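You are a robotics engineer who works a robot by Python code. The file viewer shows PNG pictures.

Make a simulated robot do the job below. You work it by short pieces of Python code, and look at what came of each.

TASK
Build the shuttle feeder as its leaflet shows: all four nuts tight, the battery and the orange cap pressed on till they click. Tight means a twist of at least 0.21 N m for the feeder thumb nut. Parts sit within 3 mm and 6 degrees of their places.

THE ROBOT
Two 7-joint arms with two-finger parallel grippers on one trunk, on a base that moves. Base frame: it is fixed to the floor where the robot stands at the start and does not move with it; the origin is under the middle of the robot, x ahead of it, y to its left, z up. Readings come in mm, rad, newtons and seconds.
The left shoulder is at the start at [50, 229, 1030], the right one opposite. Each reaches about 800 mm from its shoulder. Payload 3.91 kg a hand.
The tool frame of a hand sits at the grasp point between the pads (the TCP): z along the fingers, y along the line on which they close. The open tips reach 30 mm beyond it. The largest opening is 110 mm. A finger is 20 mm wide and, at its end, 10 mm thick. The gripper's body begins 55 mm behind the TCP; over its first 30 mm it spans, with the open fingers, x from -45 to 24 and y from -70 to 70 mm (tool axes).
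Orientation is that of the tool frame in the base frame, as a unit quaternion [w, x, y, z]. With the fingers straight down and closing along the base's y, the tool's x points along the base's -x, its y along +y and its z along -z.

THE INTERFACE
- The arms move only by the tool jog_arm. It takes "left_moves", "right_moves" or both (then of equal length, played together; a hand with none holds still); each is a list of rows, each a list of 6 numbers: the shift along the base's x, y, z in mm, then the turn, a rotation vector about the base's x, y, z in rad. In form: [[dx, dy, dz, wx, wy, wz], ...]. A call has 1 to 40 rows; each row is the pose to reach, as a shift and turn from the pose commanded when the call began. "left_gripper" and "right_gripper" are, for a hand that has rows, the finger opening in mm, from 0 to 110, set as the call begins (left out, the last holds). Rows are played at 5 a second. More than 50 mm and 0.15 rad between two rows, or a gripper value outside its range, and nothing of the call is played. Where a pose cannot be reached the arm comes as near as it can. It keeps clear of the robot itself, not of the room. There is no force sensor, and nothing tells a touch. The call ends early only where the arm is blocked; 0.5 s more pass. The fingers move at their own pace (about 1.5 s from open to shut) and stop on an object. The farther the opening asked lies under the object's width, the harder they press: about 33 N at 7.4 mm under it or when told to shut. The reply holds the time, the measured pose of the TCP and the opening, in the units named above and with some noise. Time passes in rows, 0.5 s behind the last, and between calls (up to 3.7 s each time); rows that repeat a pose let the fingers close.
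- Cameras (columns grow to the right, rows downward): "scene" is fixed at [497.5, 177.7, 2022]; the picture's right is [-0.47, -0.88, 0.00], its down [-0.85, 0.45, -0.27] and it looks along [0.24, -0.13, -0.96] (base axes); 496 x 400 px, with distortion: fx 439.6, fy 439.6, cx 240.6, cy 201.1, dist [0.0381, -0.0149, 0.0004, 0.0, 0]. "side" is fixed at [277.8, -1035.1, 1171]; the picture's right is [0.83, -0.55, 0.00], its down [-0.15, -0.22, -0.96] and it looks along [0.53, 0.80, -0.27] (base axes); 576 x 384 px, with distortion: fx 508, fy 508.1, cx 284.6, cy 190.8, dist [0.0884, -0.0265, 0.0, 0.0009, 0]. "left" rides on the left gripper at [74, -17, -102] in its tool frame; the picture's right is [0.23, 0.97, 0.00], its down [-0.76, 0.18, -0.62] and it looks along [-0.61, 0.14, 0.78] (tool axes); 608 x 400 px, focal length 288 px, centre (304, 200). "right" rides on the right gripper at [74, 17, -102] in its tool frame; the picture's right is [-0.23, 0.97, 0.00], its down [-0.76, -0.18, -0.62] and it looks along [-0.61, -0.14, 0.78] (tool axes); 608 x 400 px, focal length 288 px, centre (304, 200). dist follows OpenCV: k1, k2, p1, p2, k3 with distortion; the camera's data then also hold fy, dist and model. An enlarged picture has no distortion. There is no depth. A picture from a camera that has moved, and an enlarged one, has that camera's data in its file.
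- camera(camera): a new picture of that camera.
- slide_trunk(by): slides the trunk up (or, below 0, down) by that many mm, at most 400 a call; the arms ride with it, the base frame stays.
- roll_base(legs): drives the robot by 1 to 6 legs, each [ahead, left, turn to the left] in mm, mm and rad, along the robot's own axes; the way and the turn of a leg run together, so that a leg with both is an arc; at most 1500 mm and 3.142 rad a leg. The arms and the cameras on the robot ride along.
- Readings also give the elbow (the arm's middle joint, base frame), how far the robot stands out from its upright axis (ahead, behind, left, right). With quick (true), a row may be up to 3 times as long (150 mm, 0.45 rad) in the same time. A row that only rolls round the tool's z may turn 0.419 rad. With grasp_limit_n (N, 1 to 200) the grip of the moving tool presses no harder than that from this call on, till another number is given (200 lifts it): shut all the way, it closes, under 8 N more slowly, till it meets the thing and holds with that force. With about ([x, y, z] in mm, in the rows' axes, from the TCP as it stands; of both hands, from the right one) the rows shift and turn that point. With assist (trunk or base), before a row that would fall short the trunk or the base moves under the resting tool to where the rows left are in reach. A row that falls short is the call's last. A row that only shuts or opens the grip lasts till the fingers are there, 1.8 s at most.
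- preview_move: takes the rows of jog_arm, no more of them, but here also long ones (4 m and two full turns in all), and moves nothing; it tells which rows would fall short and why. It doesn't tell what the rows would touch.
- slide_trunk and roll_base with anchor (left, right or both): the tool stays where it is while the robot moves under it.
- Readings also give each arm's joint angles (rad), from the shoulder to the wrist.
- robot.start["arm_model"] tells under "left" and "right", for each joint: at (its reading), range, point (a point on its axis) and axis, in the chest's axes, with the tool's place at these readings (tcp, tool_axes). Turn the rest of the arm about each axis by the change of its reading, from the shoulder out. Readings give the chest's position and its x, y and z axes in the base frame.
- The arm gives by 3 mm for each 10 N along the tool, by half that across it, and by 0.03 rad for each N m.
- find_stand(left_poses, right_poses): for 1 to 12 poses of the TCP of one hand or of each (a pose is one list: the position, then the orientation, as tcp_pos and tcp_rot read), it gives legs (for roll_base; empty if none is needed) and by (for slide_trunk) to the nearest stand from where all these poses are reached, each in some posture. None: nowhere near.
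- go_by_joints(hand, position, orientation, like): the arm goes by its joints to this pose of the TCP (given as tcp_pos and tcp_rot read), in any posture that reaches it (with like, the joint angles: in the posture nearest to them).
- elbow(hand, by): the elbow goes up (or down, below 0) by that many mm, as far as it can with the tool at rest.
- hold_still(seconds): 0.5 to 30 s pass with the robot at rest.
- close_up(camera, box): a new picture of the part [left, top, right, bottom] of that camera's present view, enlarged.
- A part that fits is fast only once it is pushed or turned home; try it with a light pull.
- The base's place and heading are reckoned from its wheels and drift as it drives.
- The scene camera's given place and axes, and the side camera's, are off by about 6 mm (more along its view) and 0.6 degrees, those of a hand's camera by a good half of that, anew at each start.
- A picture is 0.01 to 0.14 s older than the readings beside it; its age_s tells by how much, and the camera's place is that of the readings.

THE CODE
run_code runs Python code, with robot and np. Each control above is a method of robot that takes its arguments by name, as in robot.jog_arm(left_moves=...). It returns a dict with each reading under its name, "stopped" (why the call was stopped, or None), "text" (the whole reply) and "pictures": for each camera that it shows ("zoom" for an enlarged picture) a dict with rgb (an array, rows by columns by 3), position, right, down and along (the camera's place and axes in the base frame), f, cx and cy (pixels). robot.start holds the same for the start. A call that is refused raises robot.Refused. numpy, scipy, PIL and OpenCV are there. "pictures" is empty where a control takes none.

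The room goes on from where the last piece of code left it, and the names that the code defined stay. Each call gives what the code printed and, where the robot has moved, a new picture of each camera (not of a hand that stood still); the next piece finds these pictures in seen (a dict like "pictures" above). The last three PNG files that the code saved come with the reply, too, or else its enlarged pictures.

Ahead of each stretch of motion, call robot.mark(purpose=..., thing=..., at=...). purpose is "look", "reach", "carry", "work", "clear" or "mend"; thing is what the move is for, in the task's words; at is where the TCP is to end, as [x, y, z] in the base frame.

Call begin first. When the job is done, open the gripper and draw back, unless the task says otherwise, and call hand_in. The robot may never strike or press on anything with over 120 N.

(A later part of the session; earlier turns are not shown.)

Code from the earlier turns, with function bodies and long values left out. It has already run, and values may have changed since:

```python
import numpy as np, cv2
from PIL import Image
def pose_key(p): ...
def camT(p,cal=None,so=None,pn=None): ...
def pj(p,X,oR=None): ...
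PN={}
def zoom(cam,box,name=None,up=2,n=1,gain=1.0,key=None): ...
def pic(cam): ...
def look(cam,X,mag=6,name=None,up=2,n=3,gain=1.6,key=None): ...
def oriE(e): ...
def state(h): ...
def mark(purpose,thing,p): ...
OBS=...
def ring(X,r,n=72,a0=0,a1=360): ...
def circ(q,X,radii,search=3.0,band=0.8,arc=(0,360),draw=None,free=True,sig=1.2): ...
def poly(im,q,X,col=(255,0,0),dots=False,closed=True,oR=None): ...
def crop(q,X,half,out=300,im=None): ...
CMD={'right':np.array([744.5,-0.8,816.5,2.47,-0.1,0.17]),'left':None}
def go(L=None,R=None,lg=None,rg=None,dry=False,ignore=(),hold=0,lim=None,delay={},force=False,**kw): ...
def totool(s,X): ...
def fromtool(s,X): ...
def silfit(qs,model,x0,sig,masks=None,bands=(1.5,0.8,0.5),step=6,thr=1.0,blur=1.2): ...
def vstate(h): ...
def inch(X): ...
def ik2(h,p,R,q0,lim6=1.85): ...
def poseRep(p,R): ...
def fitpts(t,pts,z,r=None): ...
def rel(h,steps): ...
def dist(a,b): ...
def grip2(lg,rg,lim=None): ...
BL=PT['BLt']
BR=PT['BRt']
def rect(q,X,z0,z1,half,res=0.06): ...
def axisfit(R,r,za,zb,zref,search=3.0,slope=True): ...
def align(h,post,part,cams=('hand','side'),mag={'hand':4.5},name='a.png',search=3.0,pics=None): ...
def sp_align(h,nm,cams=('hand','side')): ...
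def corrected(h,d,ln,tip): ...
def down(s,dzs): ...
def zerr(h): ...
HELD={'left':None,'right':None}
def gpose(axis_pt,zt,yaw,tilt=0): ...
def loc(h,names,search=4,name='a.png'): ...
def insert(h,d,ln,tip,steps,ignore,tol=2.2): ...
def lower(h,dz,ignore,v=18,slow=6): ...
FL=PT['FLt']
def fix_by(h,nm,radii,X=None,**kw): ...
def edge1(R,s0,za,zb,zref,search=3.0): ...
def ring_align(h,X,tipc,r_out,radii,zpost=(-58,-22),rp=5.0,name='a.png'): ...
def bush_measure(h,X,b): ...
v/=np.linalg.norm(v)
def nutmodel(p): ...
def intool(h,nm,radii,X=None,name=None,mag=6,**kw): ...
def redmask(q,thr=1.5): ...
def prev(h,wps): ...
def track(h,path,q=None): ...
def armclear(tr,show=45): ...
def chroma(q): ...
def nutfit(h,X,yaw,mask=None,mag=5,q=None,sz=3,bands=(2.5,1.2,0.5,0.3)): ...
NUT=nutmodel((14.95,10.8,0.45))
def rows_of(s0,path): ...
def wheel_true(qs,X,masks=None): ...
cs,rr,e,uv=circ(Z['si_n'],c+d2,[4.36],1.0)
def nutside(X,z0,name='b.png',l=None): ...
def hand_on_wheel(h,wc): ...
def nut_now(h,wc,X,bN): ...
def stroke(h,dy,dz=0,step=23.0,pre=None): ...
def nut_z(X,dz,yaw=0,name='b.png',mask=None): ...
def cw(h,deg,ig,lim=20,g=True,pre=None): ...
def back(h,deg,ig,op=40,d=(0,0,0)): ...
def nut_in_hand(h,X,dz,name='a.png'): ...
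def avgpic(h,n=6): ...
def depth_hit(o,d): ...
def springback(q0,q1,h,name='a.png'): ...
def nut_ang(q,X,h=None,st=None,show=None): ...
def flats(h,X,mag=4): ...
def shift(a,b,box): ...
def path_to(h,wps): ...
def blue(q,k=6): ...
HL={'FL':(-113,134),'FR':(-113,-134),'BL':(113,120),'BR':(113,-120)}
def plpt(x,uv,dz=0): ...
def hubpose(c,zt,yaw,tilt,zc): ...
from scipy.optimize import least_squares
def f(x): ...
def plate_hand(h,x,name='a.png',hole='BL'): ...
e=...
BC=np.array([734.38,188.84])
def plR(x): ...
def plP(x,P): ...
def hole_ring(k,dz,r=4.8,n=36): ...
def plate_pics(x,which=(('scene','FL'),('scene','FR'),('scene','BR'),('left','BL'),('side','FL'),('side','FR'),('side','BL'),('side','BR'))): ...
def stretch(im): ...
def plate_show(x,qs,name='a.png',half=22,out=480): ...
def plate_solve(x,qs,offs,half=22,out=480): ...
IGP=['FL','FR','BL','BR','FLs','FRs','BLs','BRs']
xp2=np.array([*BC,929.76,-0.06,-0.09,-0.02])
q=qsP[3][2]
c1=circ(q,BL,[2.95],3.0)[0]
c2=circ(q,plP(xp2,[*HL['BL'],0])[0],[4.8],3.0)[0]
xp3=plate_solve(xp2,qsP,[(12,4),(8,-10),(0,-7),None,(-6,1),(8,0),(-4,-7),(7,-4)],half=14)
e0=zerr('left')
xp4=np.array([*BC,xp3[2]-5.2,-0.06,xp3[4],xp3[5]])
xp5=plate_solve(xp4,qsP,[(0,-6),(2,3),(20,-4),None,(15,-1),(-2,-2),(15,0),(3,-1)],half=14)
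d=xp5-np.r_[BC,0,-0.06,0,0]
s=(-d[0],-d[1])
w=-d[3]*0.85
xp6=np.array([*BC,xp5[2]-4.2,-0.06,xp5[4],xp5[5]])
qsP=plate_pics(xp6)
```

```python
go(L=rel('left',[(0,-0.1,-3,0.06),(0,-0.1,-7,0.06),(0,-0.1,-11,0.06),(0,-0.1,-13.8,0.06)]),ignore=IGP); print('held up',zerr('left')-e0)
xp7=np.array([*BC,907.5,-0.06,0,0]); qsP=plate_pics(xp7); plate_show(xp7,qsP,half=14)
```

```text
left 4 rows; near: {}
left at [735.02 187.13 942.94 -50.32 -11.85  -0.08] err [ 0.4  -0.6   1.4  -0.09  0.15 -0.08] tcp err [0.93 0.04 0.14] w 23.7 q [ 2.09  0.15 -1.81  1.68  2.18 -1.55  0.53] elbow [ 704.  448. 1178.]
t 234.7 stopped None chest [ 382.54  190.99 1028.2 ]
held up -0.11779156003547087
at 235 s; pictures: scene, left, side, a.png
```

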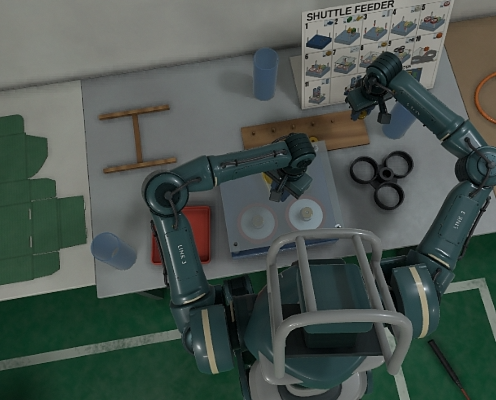

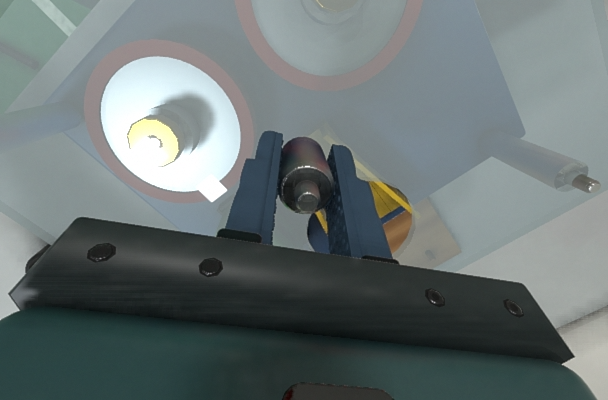

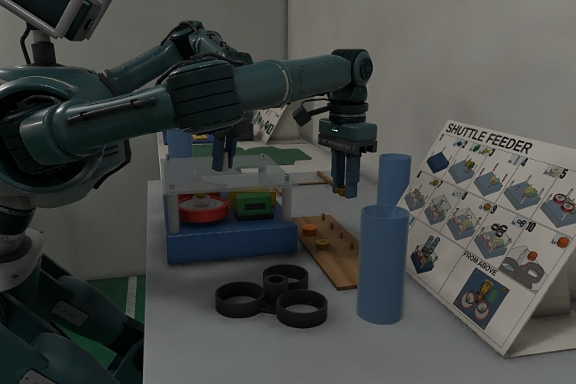

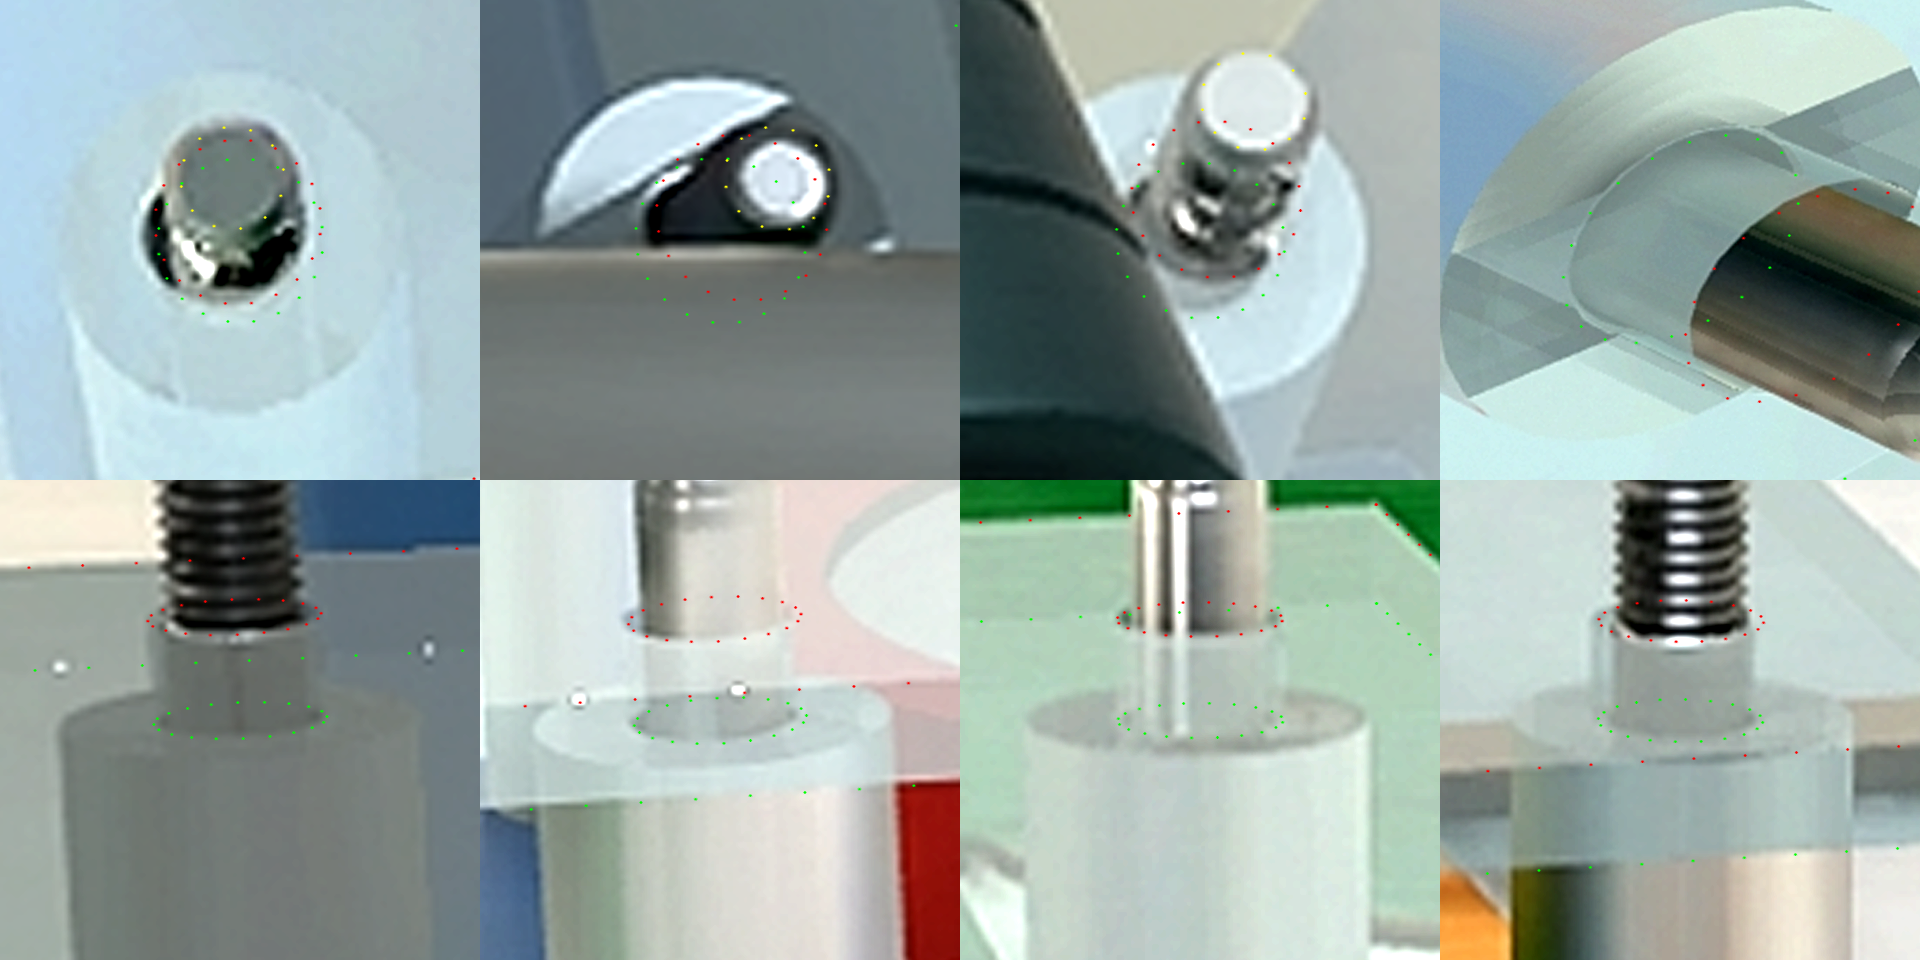

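```python
HELD['left']=None
for k in ('FLs','FRs','BLs','BRs'): pass
OBS['plate']=('b',734.4,188.8,130,150,907.5,0); OBS['hub']=('c',734.4,188.8,12,947.5); OBS['pin']=('c',734.4,188.8,5,958.5)
T1=np.array([666.8,645.6,927.2]); T2=np.array([1125.5,153.8,927.2]); T3=np.array([927.4,-217.5,927.2])
c=CMD['left']
Lw=[(c[:3]+[0,0,62],-51,-11,0,dict(r=25)),([690,420,1015],-56,-4,0,dict(r=80)),([T1[0],T1[1]-30,1005],-60,0,0,dict(r=25)),([T1[0],T1[1],975],-60,0,0)]
Rw=[([868,28,992],36,0,0,dict(r=20)),([BR[0]-1.5,BR[1],981],45,0,0)]
go(L=Lw,R=Rw,lg=85,delay={'left':2,'right':8},dry=True)
for nm,X,ys in (('BR',BR,(45,55,65)),('FL',FL,(90,110,130))):
  for y0 in ys:
    P=[[868,28,992,36,0,0],[X[0],X[1],1010,y0,0,0],[X[0],X[1],945,y0,0,0]]+[[X[0],X[1],945,y0-k*20,0,0] for k in range(1,19)]
    print(nm,y0,robot.preview_move(right_moves=rows_of(CMD['right'],np.array(P)))['text'][:330])
```

```text
left 16 rows; near: {'finger/plate': (2.6, 0.0)}
right 14 rows; near: {}
PREVIEW left hand would fall short: row 14, 15, 16 (row 14: joint 1, 6 at its end (1 is at the shoulder); short by 31.0 mm and 0.017 rad; another posture of the arm reaches the last pose; with assist the robot looks for a place from which the rows are in reach)
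BR 45 every row is in reach
BR 55 every row is in reach
BR 65 right hand would fall short: row 2, 3, 4 (row 2: joint 6, 7 at its end (1 is at the shoulder); short by 21.0 mm and 0.227 rad; another posture of the arm reaches the last pose; with assist the robot looks for a place from which the rows are in reach)
FL 90 right hand would fall short: row 2, 3, 4, 5, 6, 7, 8, 9, 10, 11, 12, 13, 14, 15, 16, 17, 18, 19, 20, 21 (row 2: the arm would meet the other arm; short by 305.0 mm and 0.75 rad; another posture of the arm reaches the last pose; with assist the robot looks for a place from which the rows are in reach)
FL 110 right hand would fall short: row 2, 3, 4, 5, 6, 7, 8, 9, 10, 11, 12, 13, 14, 15, 16, 17, 18, 19, 20, 21 (row 2: the arm would meet the other arm; short by 306.0 mm and 1.03 rad; another posture of the arm reaches the last pose; with assist the robot looks for a place from which the rows are in reach)
FL 130 right hand would fall short: row 2, 3, 4, 5, 6, 7, 8, 9, 10, 11, 12, 13, 14, 15, 16, 17, 18, 19, 20, 21 (row 2: the arm would meet the other arm; short by 308.0 mm and 1.309 rad; another posture of the arm reaches the last pose; with assist the robot looks for a place from which the rows are in reach)
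at 235 s; pictures: scene, side
```

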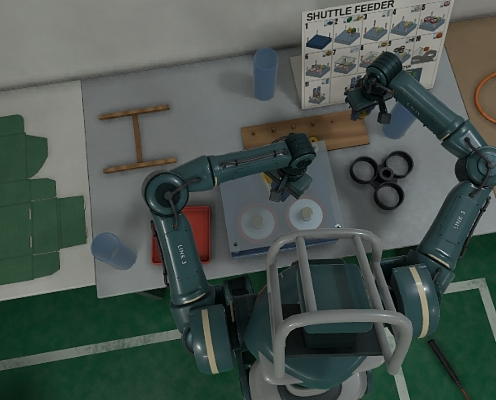

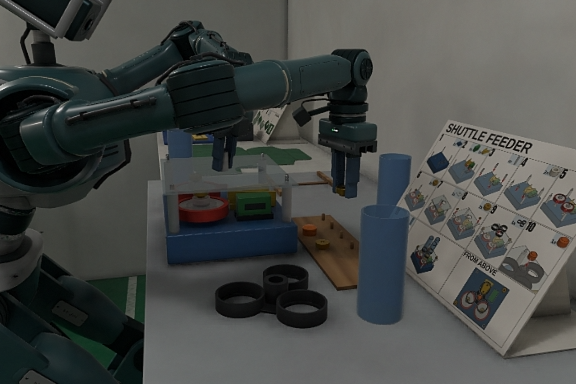

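```python
CH=np.array([774.6,-143.5,797.7])
q1=look('side',CH-[0,0,20],3.3,None,2,4,2.6); q2=look('scene',CH-[0,0,20],5,None,2,4,2.4)
Image.fromarray(np.vstack([cv2.resize(q1['rgb'],(1152,768)),cv2.resize(q2['rgb'],(1152,928))])).save('a.png')
q3=zoom('side',[425,225,576,326],'b.png',3,4,1.5)
q4=zoom('scene',[300,55,420,115],'c.png',3,4,1.3)
```

```text
at 235 s; pictures: a.png, b.png, c.png
```

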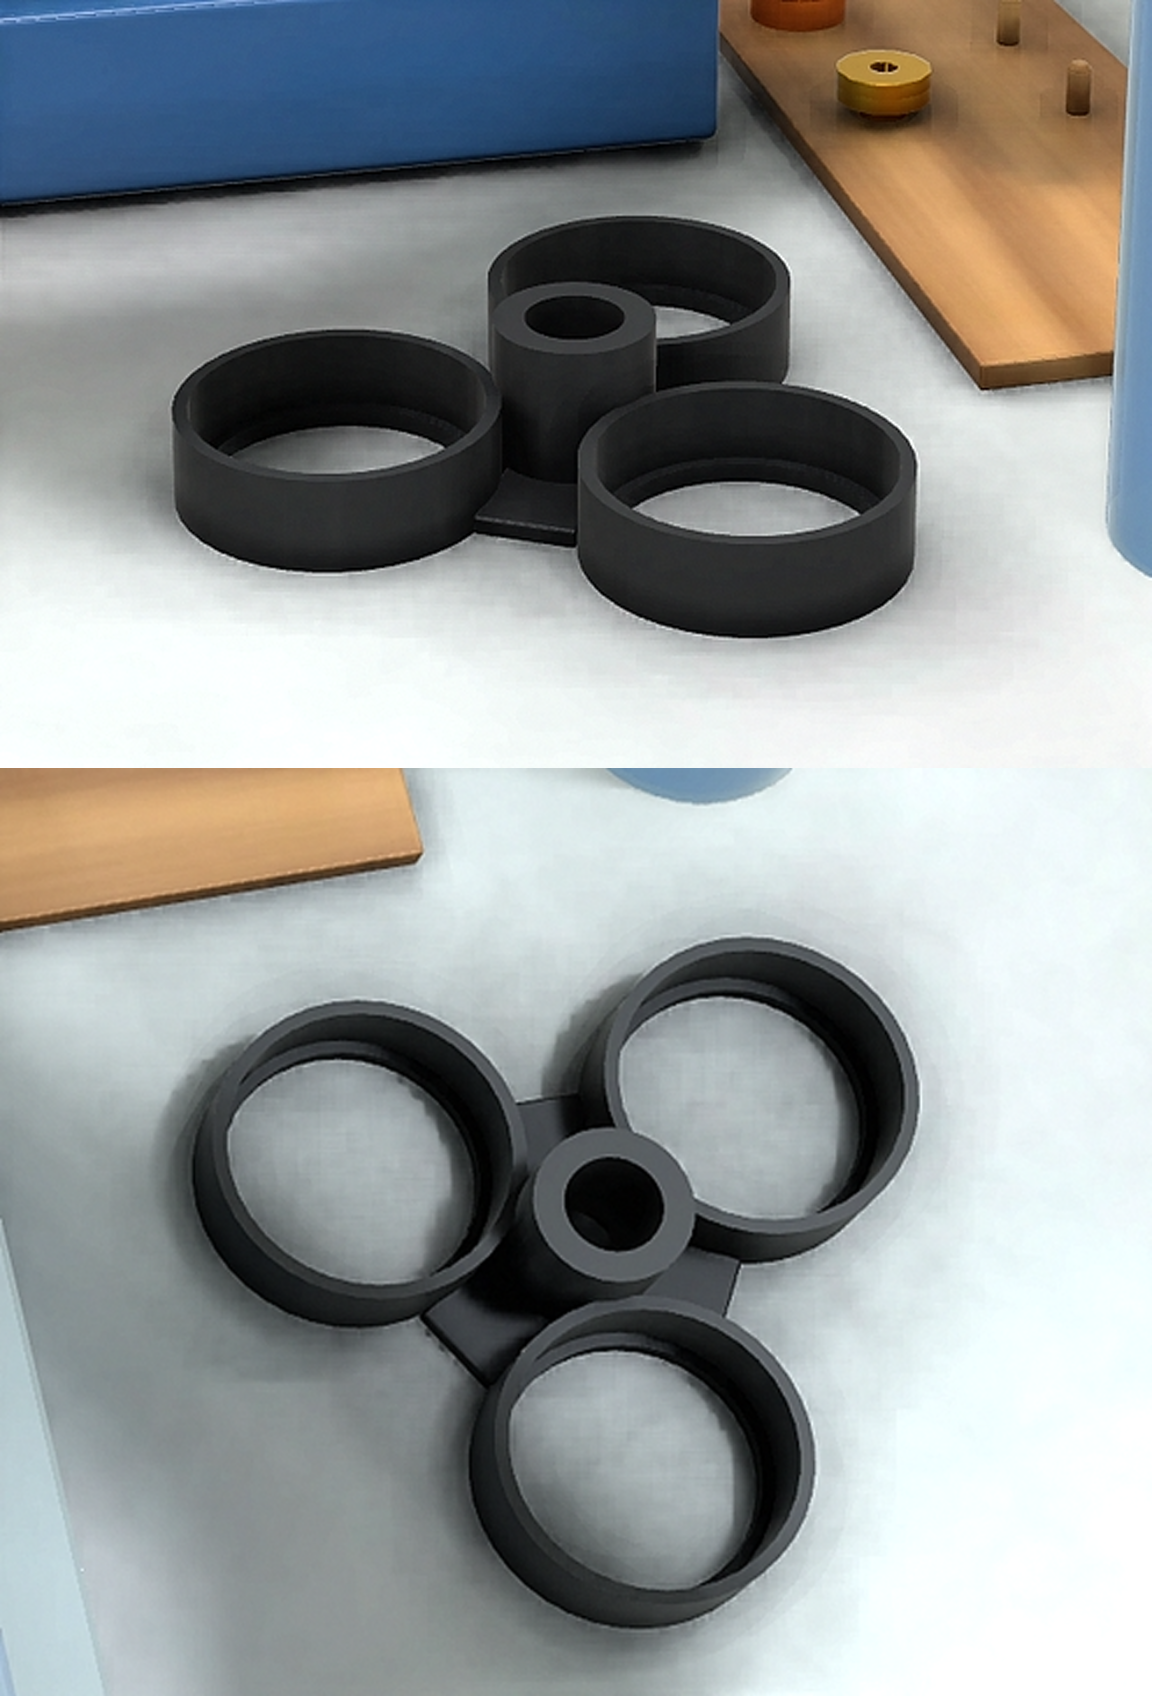

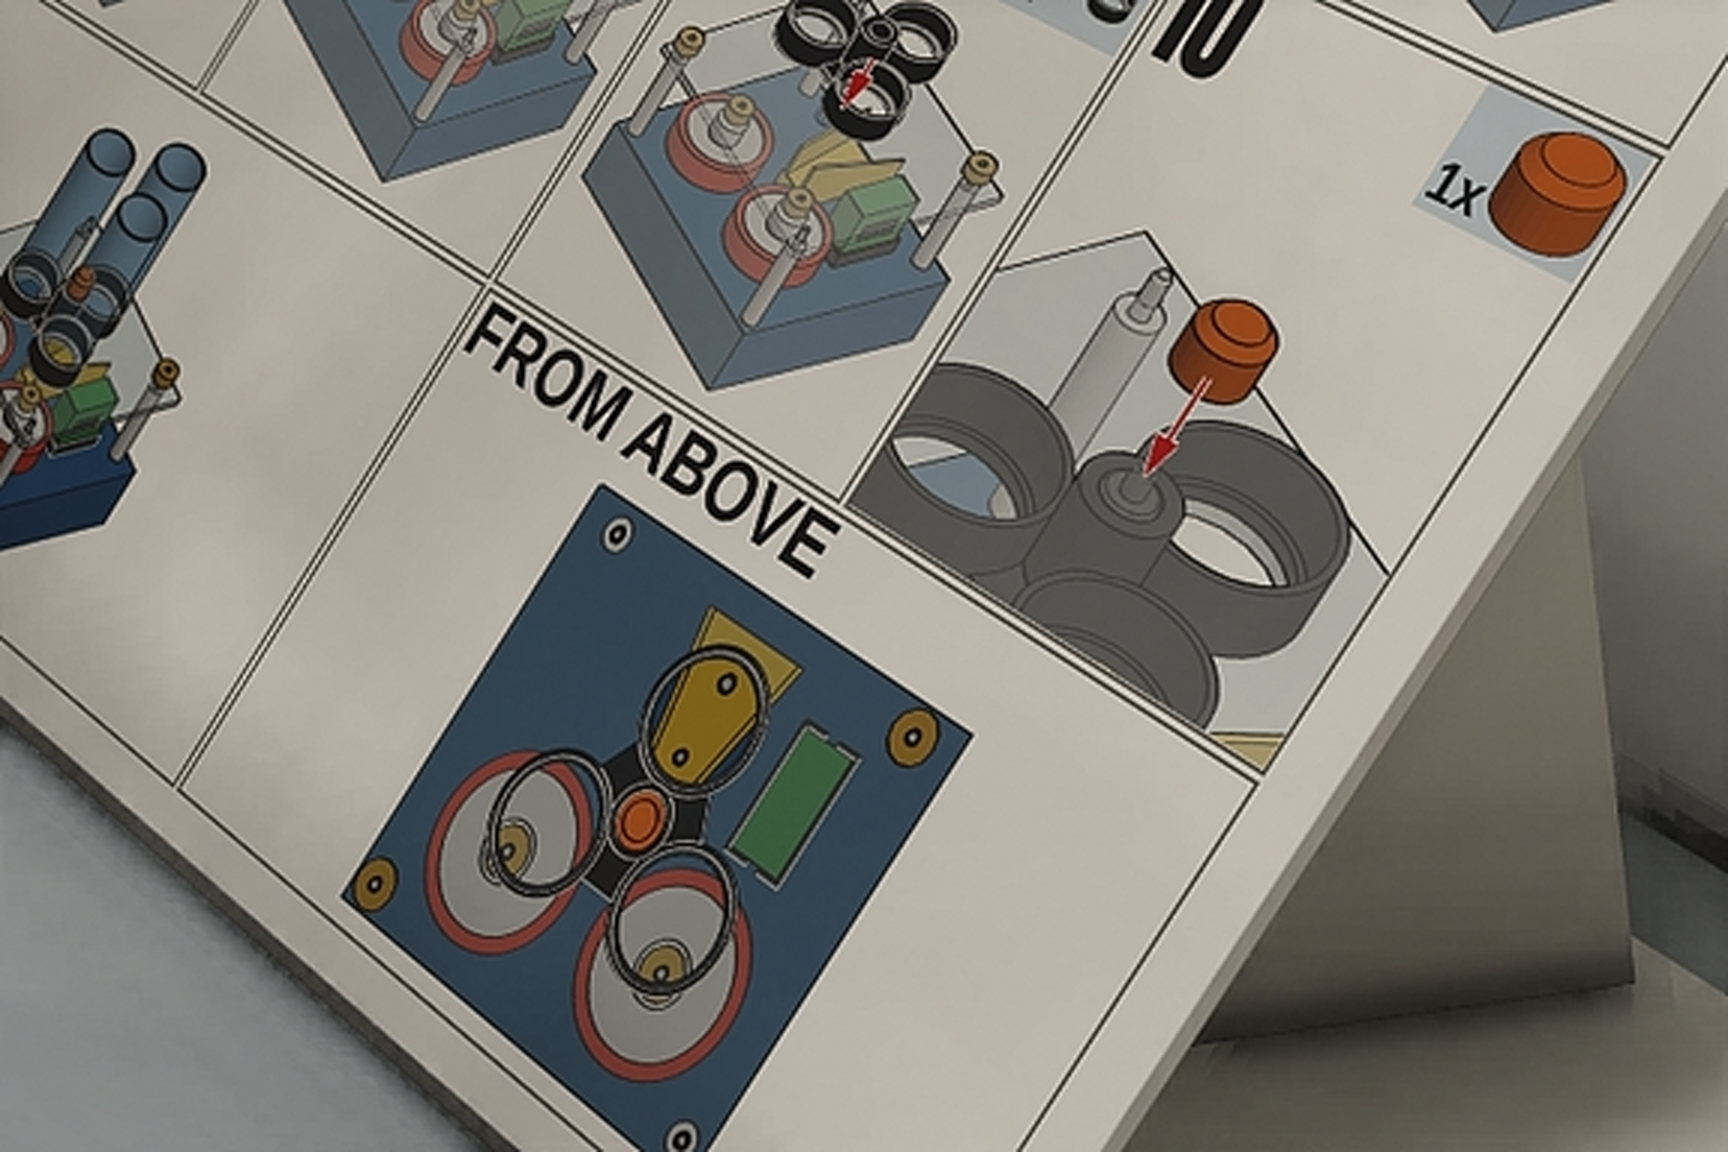

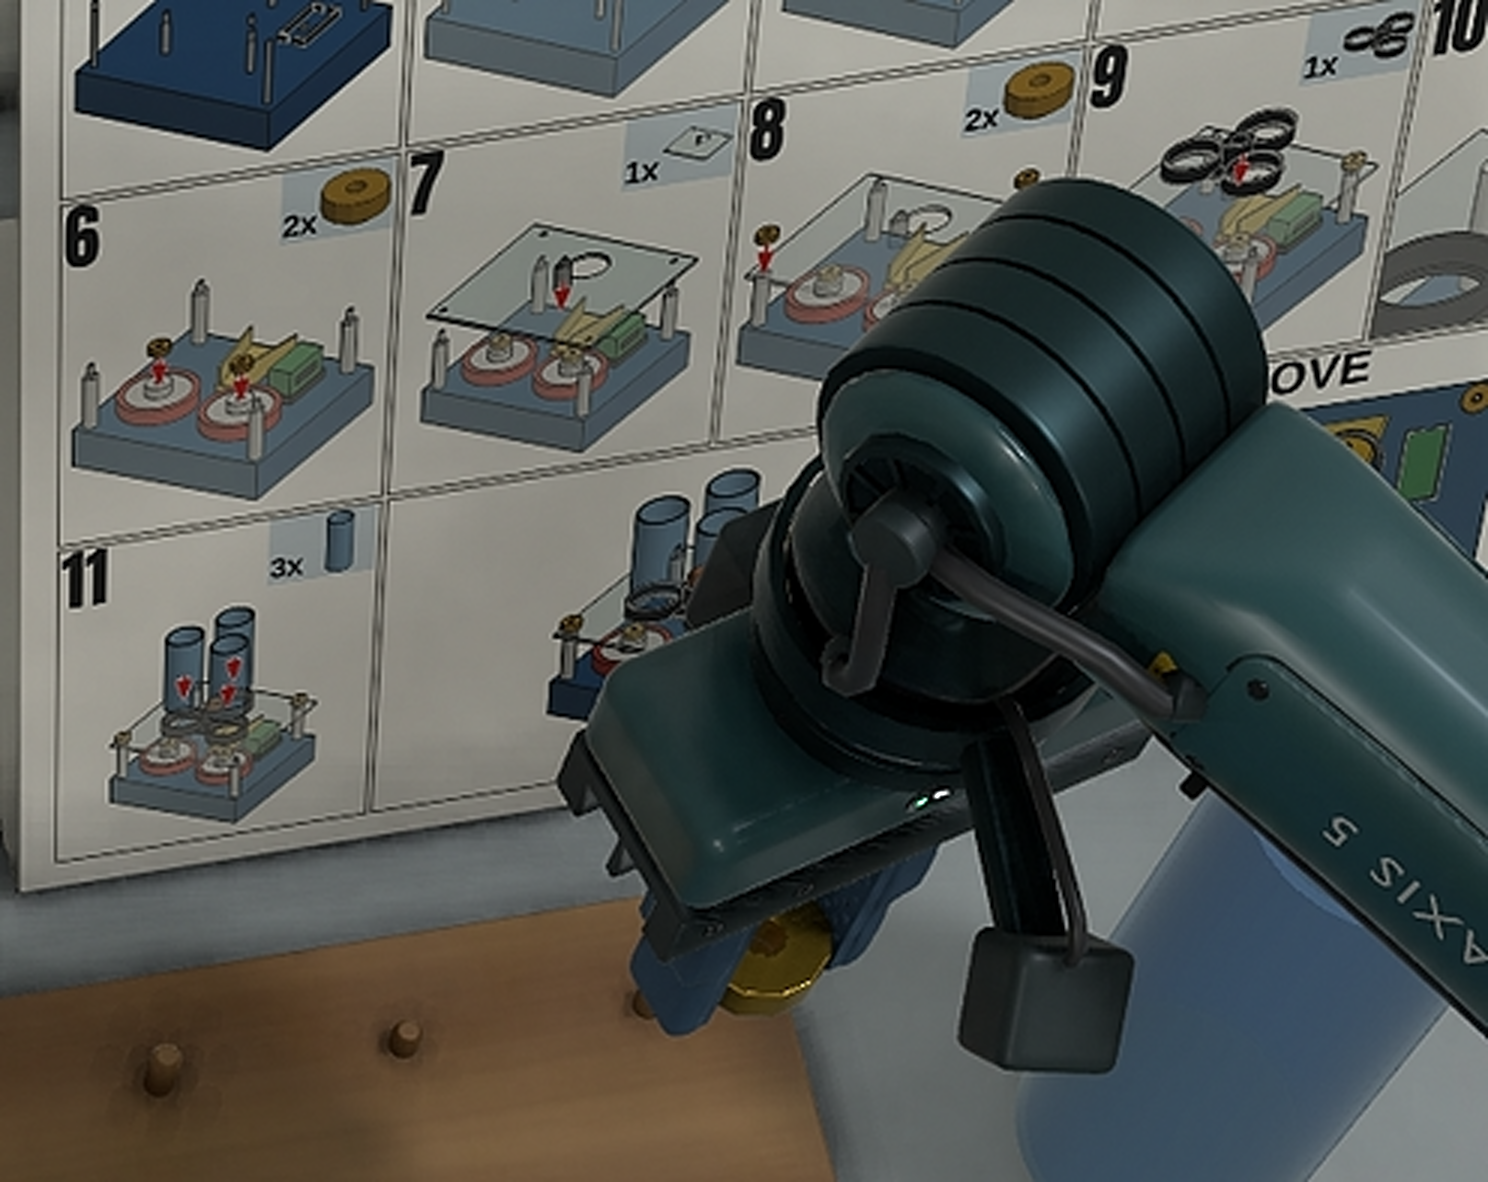

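```python
RG={0:np.array([BC[0]+61,BC[1]]),120:np.array([BC[0]-30.5,BC[1]+52.8]),-120:np.array([BC[0]-30.5,BC[1]-52.8])}
def tube_seq(T,R,y1,tl,y2,zg=899):
    z=oriE([y1,tl,0])[:,2]; g=np.r_[T[:2],zg]; pre=g-z*75
    return [[*pre,y1,tl,0],[*g,y1,tl,0],[*(g+[0,0,100]),y1,tl,0],[*(0.75*T[:2]+0.25*R),zg+195,0.75*y1+0.25*y2,tl,0],[*(0.4*T[:2]+0.6*R),zg+195,0.4*y1+0.6*y2,tl,0],[*R,zg+195,y2,tl,0],[*R,zg+154,y2,tl,0]]
c=CMD['left']
for tl_ in (20,30,45,60):
  for y1,y2 in ((-60,-60),(-30,-60),(0,-60),(-90,-90),(-60,-90),(40,-60)):
    S=tube_seq(T1,RG[120],y1,tl_,y2)
    P=np.array([[*(c[:3]+[0,0,62]),-51,-11,0],[690,420,1020,(y1-50)/2,tl_/2,0]]+S)
    t=robot.preview_move(left_moves=rows_of(c,P))['text']
    print(tl_,y1,y2,t[:150])
```

```text
20 -60 -60 every row is in reach
20 -30 -60 every row is in reach
20 0 -60 every row is in reach
20 -90 -90 every row is in reach
20 -60 -90 every row is in reach
20 40 -60 every row is in reach
30 -60 -60 every row is in reach
30 -30 -60 every row is in reach
30 0 -60 every row is in reach
30 -90 -90 every row is in reach
30 -60 -90 every row is in reach
30 40 -60 left hand would fall short: row 3, 4 (row 3: joint 4 at its end (1 is at the shoulder); short by 84.0 mm and 0.332 rad; another posture of the arm rea
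45 -60 -60 every row is in reach
45 -30 -60 every row is in reach
45 0 -60 left hand would fall short: row 3, 4 (row 3: joint 4 at its end (1 is at the shoulder); short by 183.0 mm and 0.436 rad; another posture of the arm re
45 -90 -90 every row is in reach
45 -60 -90 every row is in reach
45 40 -60 left hand would fall short: row 3, 4, 5, 6 (row 3: joint 4 at its end (1 is at the shoulder); short by 176.0 mm and 0.733 rad; another posture of the 
60 -60 -60 every row is in reach
60 -30 -60 every row is in reach
60 0 -60 left hand would fall short: row 3, 4, 5, 6, 7, 8 (row 3: joint 4 at its end (1 is at the shoulder); short by 239.0 mm and 0.646 rad; another posture o
60 -90 -90 every row is in reach
60 -60 -90 every row is in reach
60 40 -60 left hand would fall short: row 3, 4, 5, 6, 7, 8 (row 3: joint 4 at its end (1 is at the shoulder); short by 212.0 mm and 0.942 rad; another posture o
at 235 s; pictures: scene, side
```

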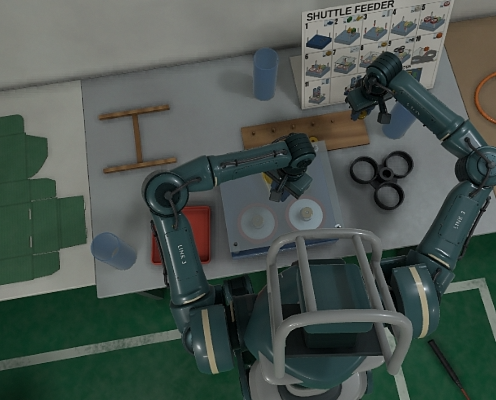

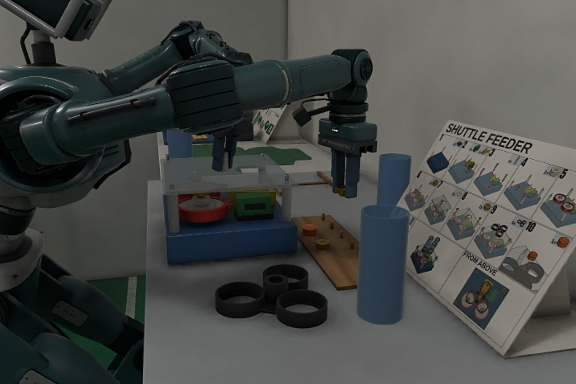

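```python
c=CMD['left']; zt=oriE([-60,25,0])[:,2]; preT1=np.r_[T1[:2],899]-zt*78
Lw=[(c[:3]+[0,0,62],-51,-11,0,dict(r=25)),([690,430,1020],-56,8,0,dict(r=80)),(preT1+[8,-35,28],-60,23,0,dict(r=25)),(preT1,-60,25,0)]
Rw=[([868,28,992],42,0,0,dict(r=20)),([BR[0]-1.5,BR[1],981],50,0,0)]
mark('carry','thumb nut to the back right post',[BR[0],BR[1],981])
go(L=Lw,R=Rw,lg=88,delay={'left':2,'right':8})
q=look('right',BR+[0,0,10],3,'a.png',2,3,1.4)
q=look('scene',BR+[0,0,10],6,'b.png',2,4,1.6)
q=look('side',BR+[0,0,10],6,'c.png',2,3,1.6)
```

```text
left 17 rows; near: {'finger/plate': (2.6, 0.0)}
right 15 rows; near: {}
left at [651.2  674.22 970.09 -59.96  24.95  -0.26] err [ 0.89  0.07  0.4   0.04 -0.05 -0.26] tcp err [-0.22  1.35  1.02] w 88.2 q [ 2.11  1.91 -1.56  1.89  1.97 -1.88 -0.9 ] elbow [358. 720. 985.]
right at [847.58  68.86 982.89  49.84  -0.1    0.02] err [ 1.84  0.16  1.89 -0.16 -0.1   0.02] tcp err [2.97 1.72 1.15] w 27.7 q [ 1.96  0.54 -1.65  1.59 -1.24  1.69 -2.96] elbow [ 691. -181. 1134.]
t 239.4 stopped None chest [ 382.42  191.05 1027.9 ]
at 239 s; pictures: scene, right, left, side, a.png, b.png, c.png
```

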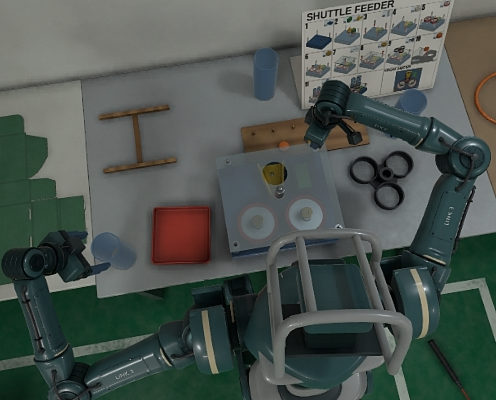

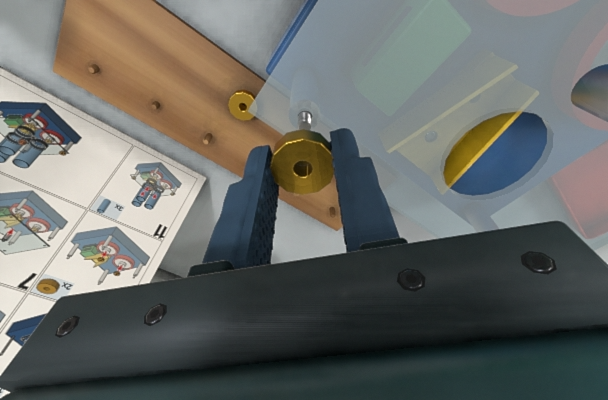

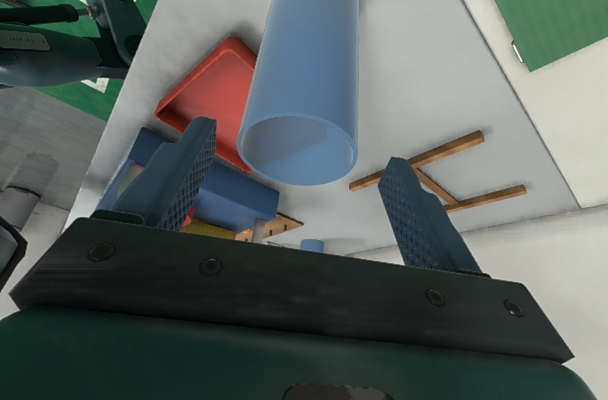

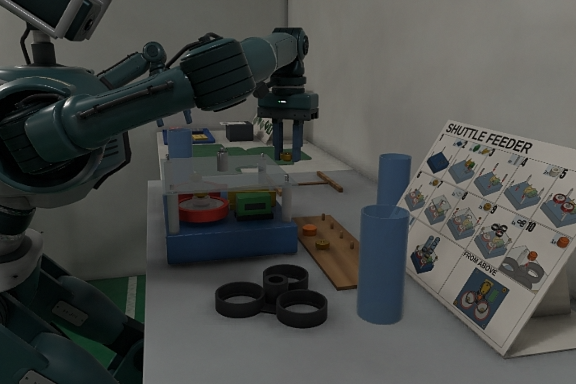

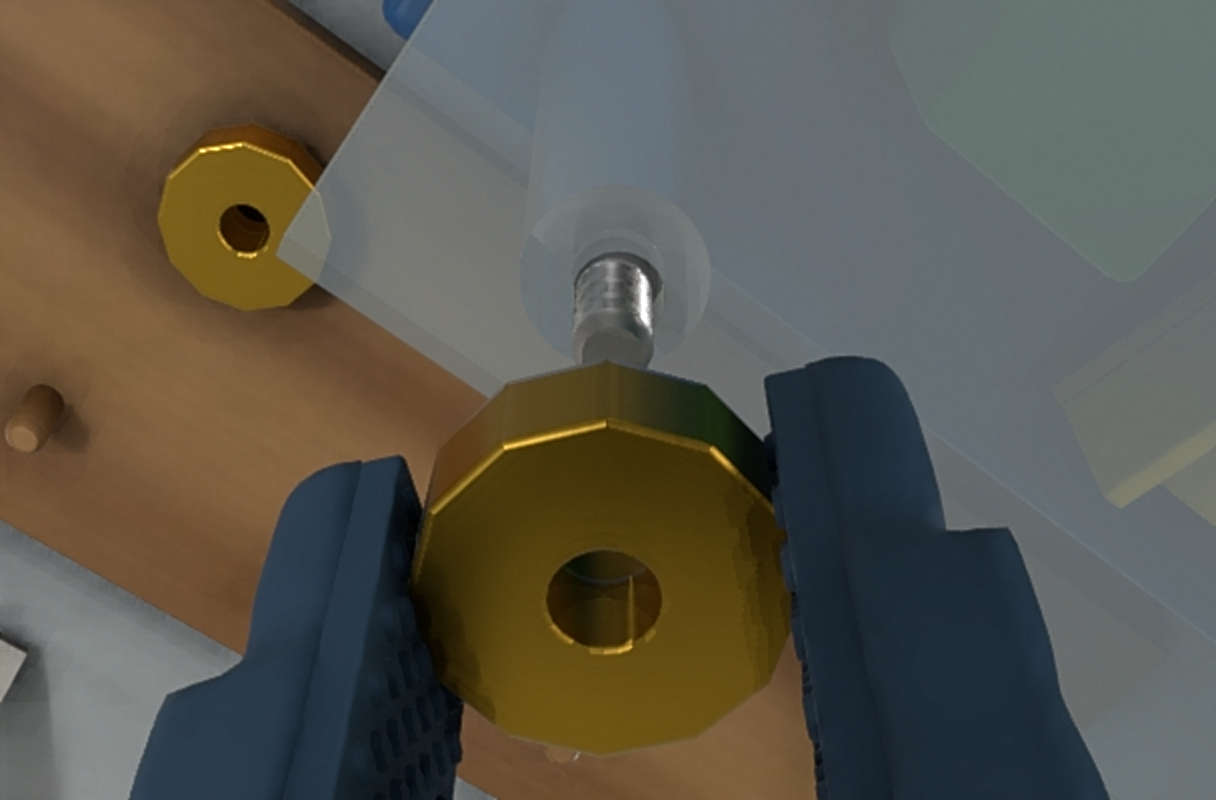

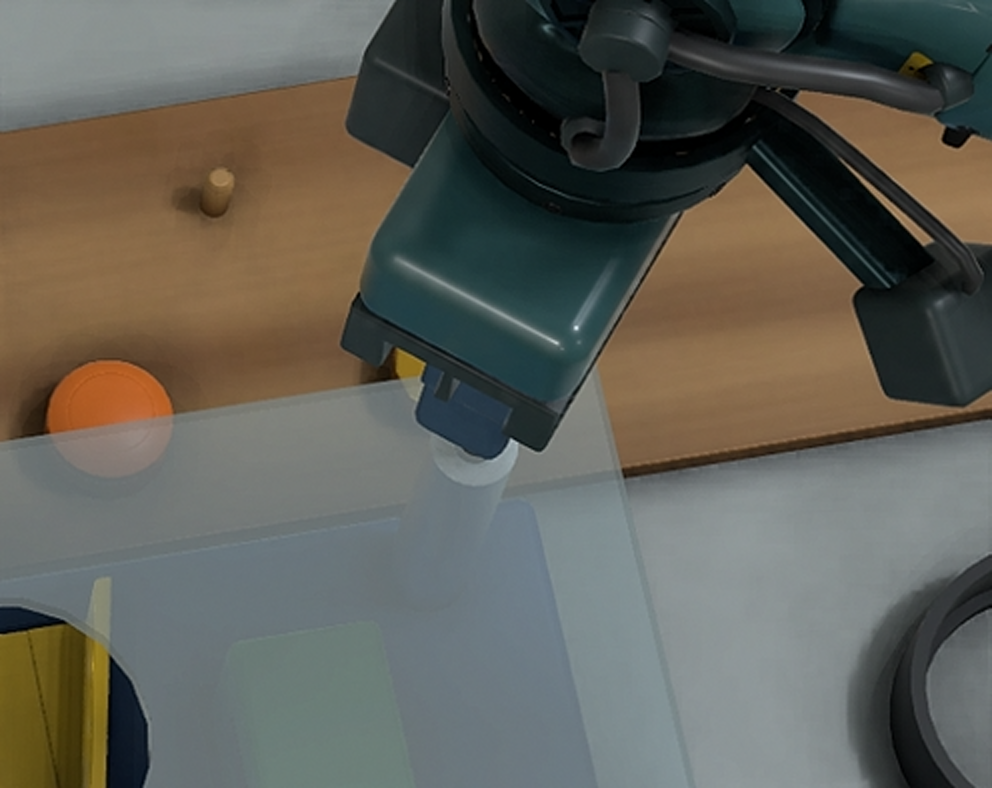

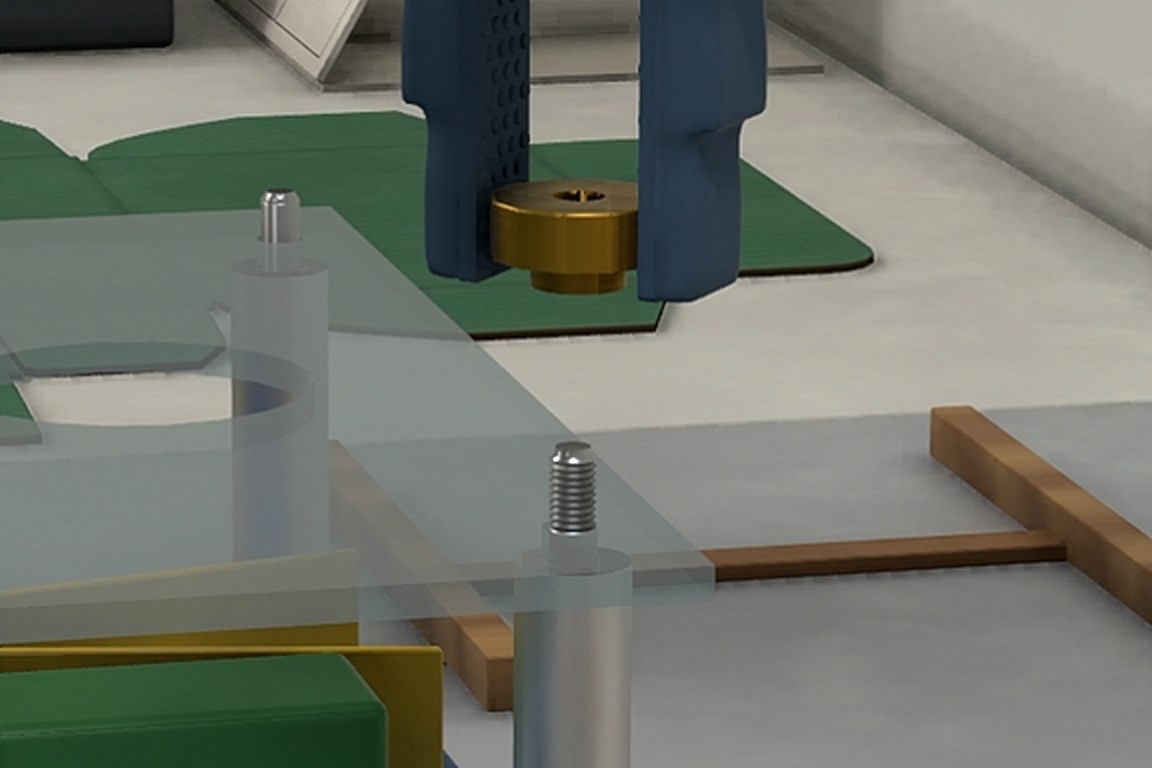

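```python
def nut_vs(h,X,ref,bz=18.0,name='a.png',sb=0.5):
    """nut top minus stud tip; ref=(centre,radius,halfarc) of a circle fixed at the post"""
    PN.pop(pose_key(pic(h)),None); st=state(h); Xn=fromtool(st,[0,0,bz])
    q=look(h,Xn,6,None,2,3,1.4); cn,rr,e,_=circ(q,Xn,[4.38],2.0); o=camT(q)[0]; t1=crop(q,cn,18,450); poly(t1['rgb'],t1,ring(cn,rr[0],24),dots=True)
    print('hole in tool',totool(st,cn),rr,round(e,3))
    v=np.degrees(np.arctan2(*(o-X)[1::-1])); R0,r0,ha=ref
    q2=look(h,R0,6,None,2,5,1.4); cs,r2,e,_=circ(q2,R0,[r0],3.0,arc=(v-ha,v+ha),free=False); t2=crop(q2,cs,18,450); t2['rgb']=stretch(t2['rgb']); poly(t2['rgb'],t2,ring(cs,r0,24),dots=True); print('ref',cs-R0,round(e,3))
    g=cn-(cs-R0); q3=look('side',g,6,None,2,4,1.6); c3,r3,e,_=circ(q3,g,[4.38],2.0,free=False)
    best=None
    for y0 in (0,10,20):
        x,e,ims=silfit([chroma(q3)],NUT,[*g,y0,0,0],[1,1,1.5,10,0,0],bands=(1.5,0.7,0.4),step=4,thr=0.8,blur=1.2)
        if np.linalg.norm(x[:3]-g)<4 and (best is None or e[0][1]<best[1][0][1]): best=(x,e)
    cside=best[0][:3]; print('side: outline',cside-X,best[1],'hole',c3-X)
    def f(p):
        n=o+(cn-o)*(1+p[3])+p[:3]
        return np.r_[(pj(q2,(R0-p[:3])[None])-pj(q2,cs[None]))[0]/q2['f']*np.linalg.norm(cs-o)/0.1,(pj(q3,n[None])-pj(q3,cside[None]))[0]/q3['f']*1050/0.15,p[3]*120/sb]
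    r=least_squares(f,np.zeros(4)); n=o+(cn-o)*(1+r.x[3])+r.x[:3]; print('nut top minus tip',n-X,'res',r.fun.round(1),'nut in tool',totool(st,o+(cn-o)*(1+r.x[3])),'hand err',r.x[:3])
    t3=crop(q3,n-[0,0,10],26,900); poly(t3['rgb'],t3,ring(n,4.38,24),dots=True); poly(t3['rgb'],t3,ring(n-[0,0,15],7.8,24),dots=True); poly(t3['rgb'],t3,[X+[0,0,z] for z in range(-10,50,5)],(0,255,0),dots=True)
    Image.fromarray(np.hstack([np.vstack([t1['rgb'],t2['rgb']]),t3['rgb']])).save(name); return n-X,r.x[:3]
d,he=nut_vs('right',BR,(BR,2.95,100))
q=look('right',BR-[0,0,20],6,None,2,5,1.4); v=np.degrees(np.arctan2(*(camT(q)[0]-BR)[1::-1]))
cs,rr,e,_=circ(q,np.r_[BR[:2],901.5]-he,[10],2.0,arc=(v-110,v+110),free=False); SBR=cs+he; print('spacer top minus post',SBR-BR,e)
```

```text
hole in tool [ 0.02 -0.3  18.  ] [4.38] 0.009
ref [-1.74 -0.52  0.  ] 0.16
Traceback (most recent call last):
  File "code139", line 20, in <module>
    d,he=nut_vs('right',BR,(BR,2.95,100))
         ~~~~~~^^^^^^^^^^^^^^^^^^^^^^^^^^
  File "code139", line 13, in nut_vs
    cside=best[0][:3]; print('side: outline',cside-X,best[1],'hole',c3-X)
          ~~~~^^^
TypeError: 'NoneType' object is not subscriptable
at 239 s; pictures: 2367_zoom.png, 2368_zoom.png, 2369_zoom.png
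```

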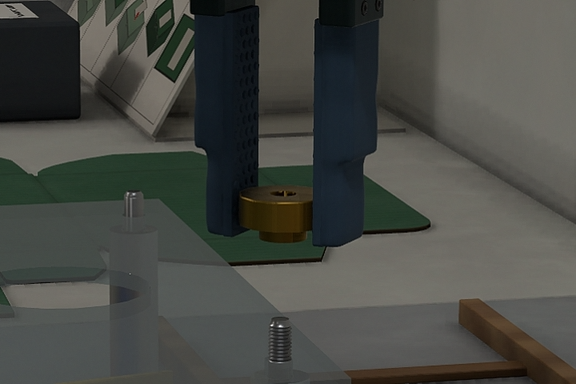

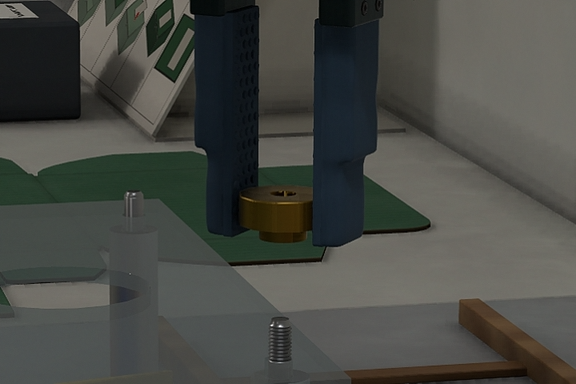

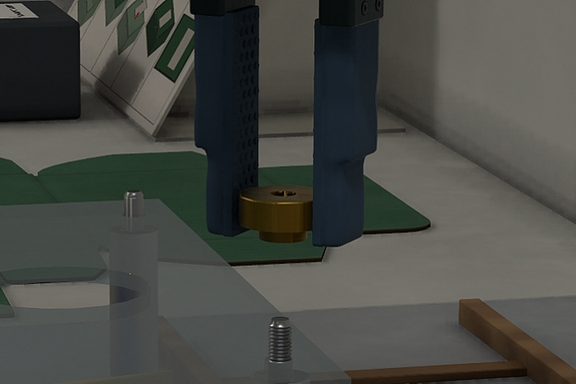

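```python
from scipy.ndimage import map_coordinates, gaussian_filter
def gold(q):
    a=q['rgb'].astype(np.float32); v=(2*a[...,0]-a[...,1]-a[...,2]); v=np.clip(v/max(20,np.percentile(v,99.5))*1.6,0,1); return v
def side_nut(q3,g):
    """boss of the nut in the side camera: left, right and lower edges"""
    o=camT(q3)[0]; w=(g-o)*[1,1,0]; w/=np.linalg.norm(w); u=np.array([w[1],-w[0],0]); G=gaussian_filter(gold(q3),1.0); s=np.arange(-3,3,0.04); c=g.copy()
    def edge(P0,d):
        uv=pj(q3,P0+s[:,None]*d); p=map_coordinates(G,[uv[:,1],uv[:,0]],order=1); gr=-np.gradient(p); k=np.argmax(gr); m=slice(max(0,k-10),k+11); return (s[m]*np.maximum(gr[m],0)).sum()/np.maximum(gr[m],0).sum()
    for it in range(3):
        dz=np.median([edge(c+[0,0,-15]+7.8*(-w*np.cos(a)+u*np.sin(a)),np.array([0,0,-1.])) for a in np.linspace(-.6,.6,9)]); c=c-[0,0,dz]
        l=np.median([edge(c+[0,0,z]-7.8*u,-u) for z in (-14.2,-14.5,-14.8)]); r=np.median([edge(c+[0,0,z]+7.8*u,u) for z in (-14.2,-14.5,-14.8)]); c=c+u*(r-l)/2
    print('boss radius',round(7.8+(l+r)/2,2)); return c
def nut_vs(h,X,ref,bz=18.0,name='a.png',sb=0.5,arc=None):
    PN.pop(pose_key(pic(h)),None); st=state(h); Xn=fromtool(st,[0,0,bz])
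    q=look(h,Xn,6,None,2,3,1.4); cn,rr,e,_=circ(q,Xn,[4.38],2.0); o=camT(q)[0]; t1=crop(q,cn,18,450); poly(t1['rgb'],t1,ring(cn,rr[0],24),dots=True)
    print('hole in tool',totool(st,cn),rr,round(e,3))
    v=np.degrees(np.arctan2(*(o-X)[1::-1])); R0,r0,ha=ref
    q2=look(h,R0,6,None,2,5,1.4); cs,r2,e,_=circ(q2,R0,[r0],3.0,arc=(v-ha,v+ha),free=False); t2=crop(q2,cs,18,450); t2['rgb']=stretch(t2['rgb']); poly(t2['rgb'],t2,ring(cs,r0,24),dots=True); print('ref',cs-R0,round(e,3))
    g=cn-(cs-R0); q3=look('side',g,6,None,2,4,1.6); cside=side_nut(q3,g); print('side',cside-X)
    def f(p):
        n=o+(cn-o)*(1+p[3])+p[:3]
        return np.r_[(pj(q2,(R0-p[:3])[None])-pj(q2,cs[None]))[0]/q2['f']*np.linalg.norm(cs-o)/0.1,(pj(q3,n[None])-pj(q3,cside[None]))[0]/q3['f']*1050/0.15,p[3]*120/sb]
    r=least_squares(f,np.zeros(4)); n=o+(cn-o)*(1+r.x[3])+r.x[:3]; print('nut top minus tip',n-X,'res',r.fun.round(1),'nut in tool',totool(st,o+(cn-o)*(1+r.x[3])),'hand err',r.x[:3])
    t3=crop(q3,n-[0,0,10],26,900); t3['rgb']=stretch(t3['rgb']); poly(t3['rgb'],t3,ring(n,4.38,24),dots=True); poly(t3['rgb'],t3,ring(n-[0,0,15],7.8,24),dots=True); poly(t3['rgb'],t3,[X+[0,0,z] for z in range(-10,50,5)],(0,255,0),dots=True)
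    Image.fromarray(np.hstack([np.vstack([t1['rgb'],t2['rgb']]),t3['rgb']])).save(name); return n-X,r.x[:3]
d,he=nut_vs('right',BR,(BR,2.95,70))
q=look('right',BR-[0,0,20],6,None,2,5,1.4); v=np.degrees(np.arctan2(*(camT(q)[0]-BR)[1::-1]))
cs,rr,e,_=circ(q,np.r_[BR[:2],901.5]-he,[10],2.0,arc=(v-110,v+110),free=False); SBR=cs+he; print('spacer top minus post',SBR-BR,e)
im=stretch(q['rgb']); poly(im,q,ring(cs,10,36),dots=True); poly(im,q,ring(BR-he,2.95,18),dots=True); poly(im,q,ring(BR-he-[0,0,14],4,18),(0,255,0),dots=True); Image.fromarray(im).save('b.png')
```

```text
hole in tool [ 0.02 -0.3  18.  ] [4.38] 0.01
ref [-1.74 -0.5   0.  ] 0.049
boss radius 7.76
side [ 0.99  0.76 42.58]
nut top minus tip [ 1.84  0.48 42.86] res [-3.   2.9  6.1 -1.8 -2.6] nut in tool [ 0.75 -0.12 16.8 ] hand err [ 1.91  1.   -1.66]
spacer top minus post [  1.76   1.44 -20.07] 0.029091650144371452
at 239 s; pictures: a.png, b.png
```

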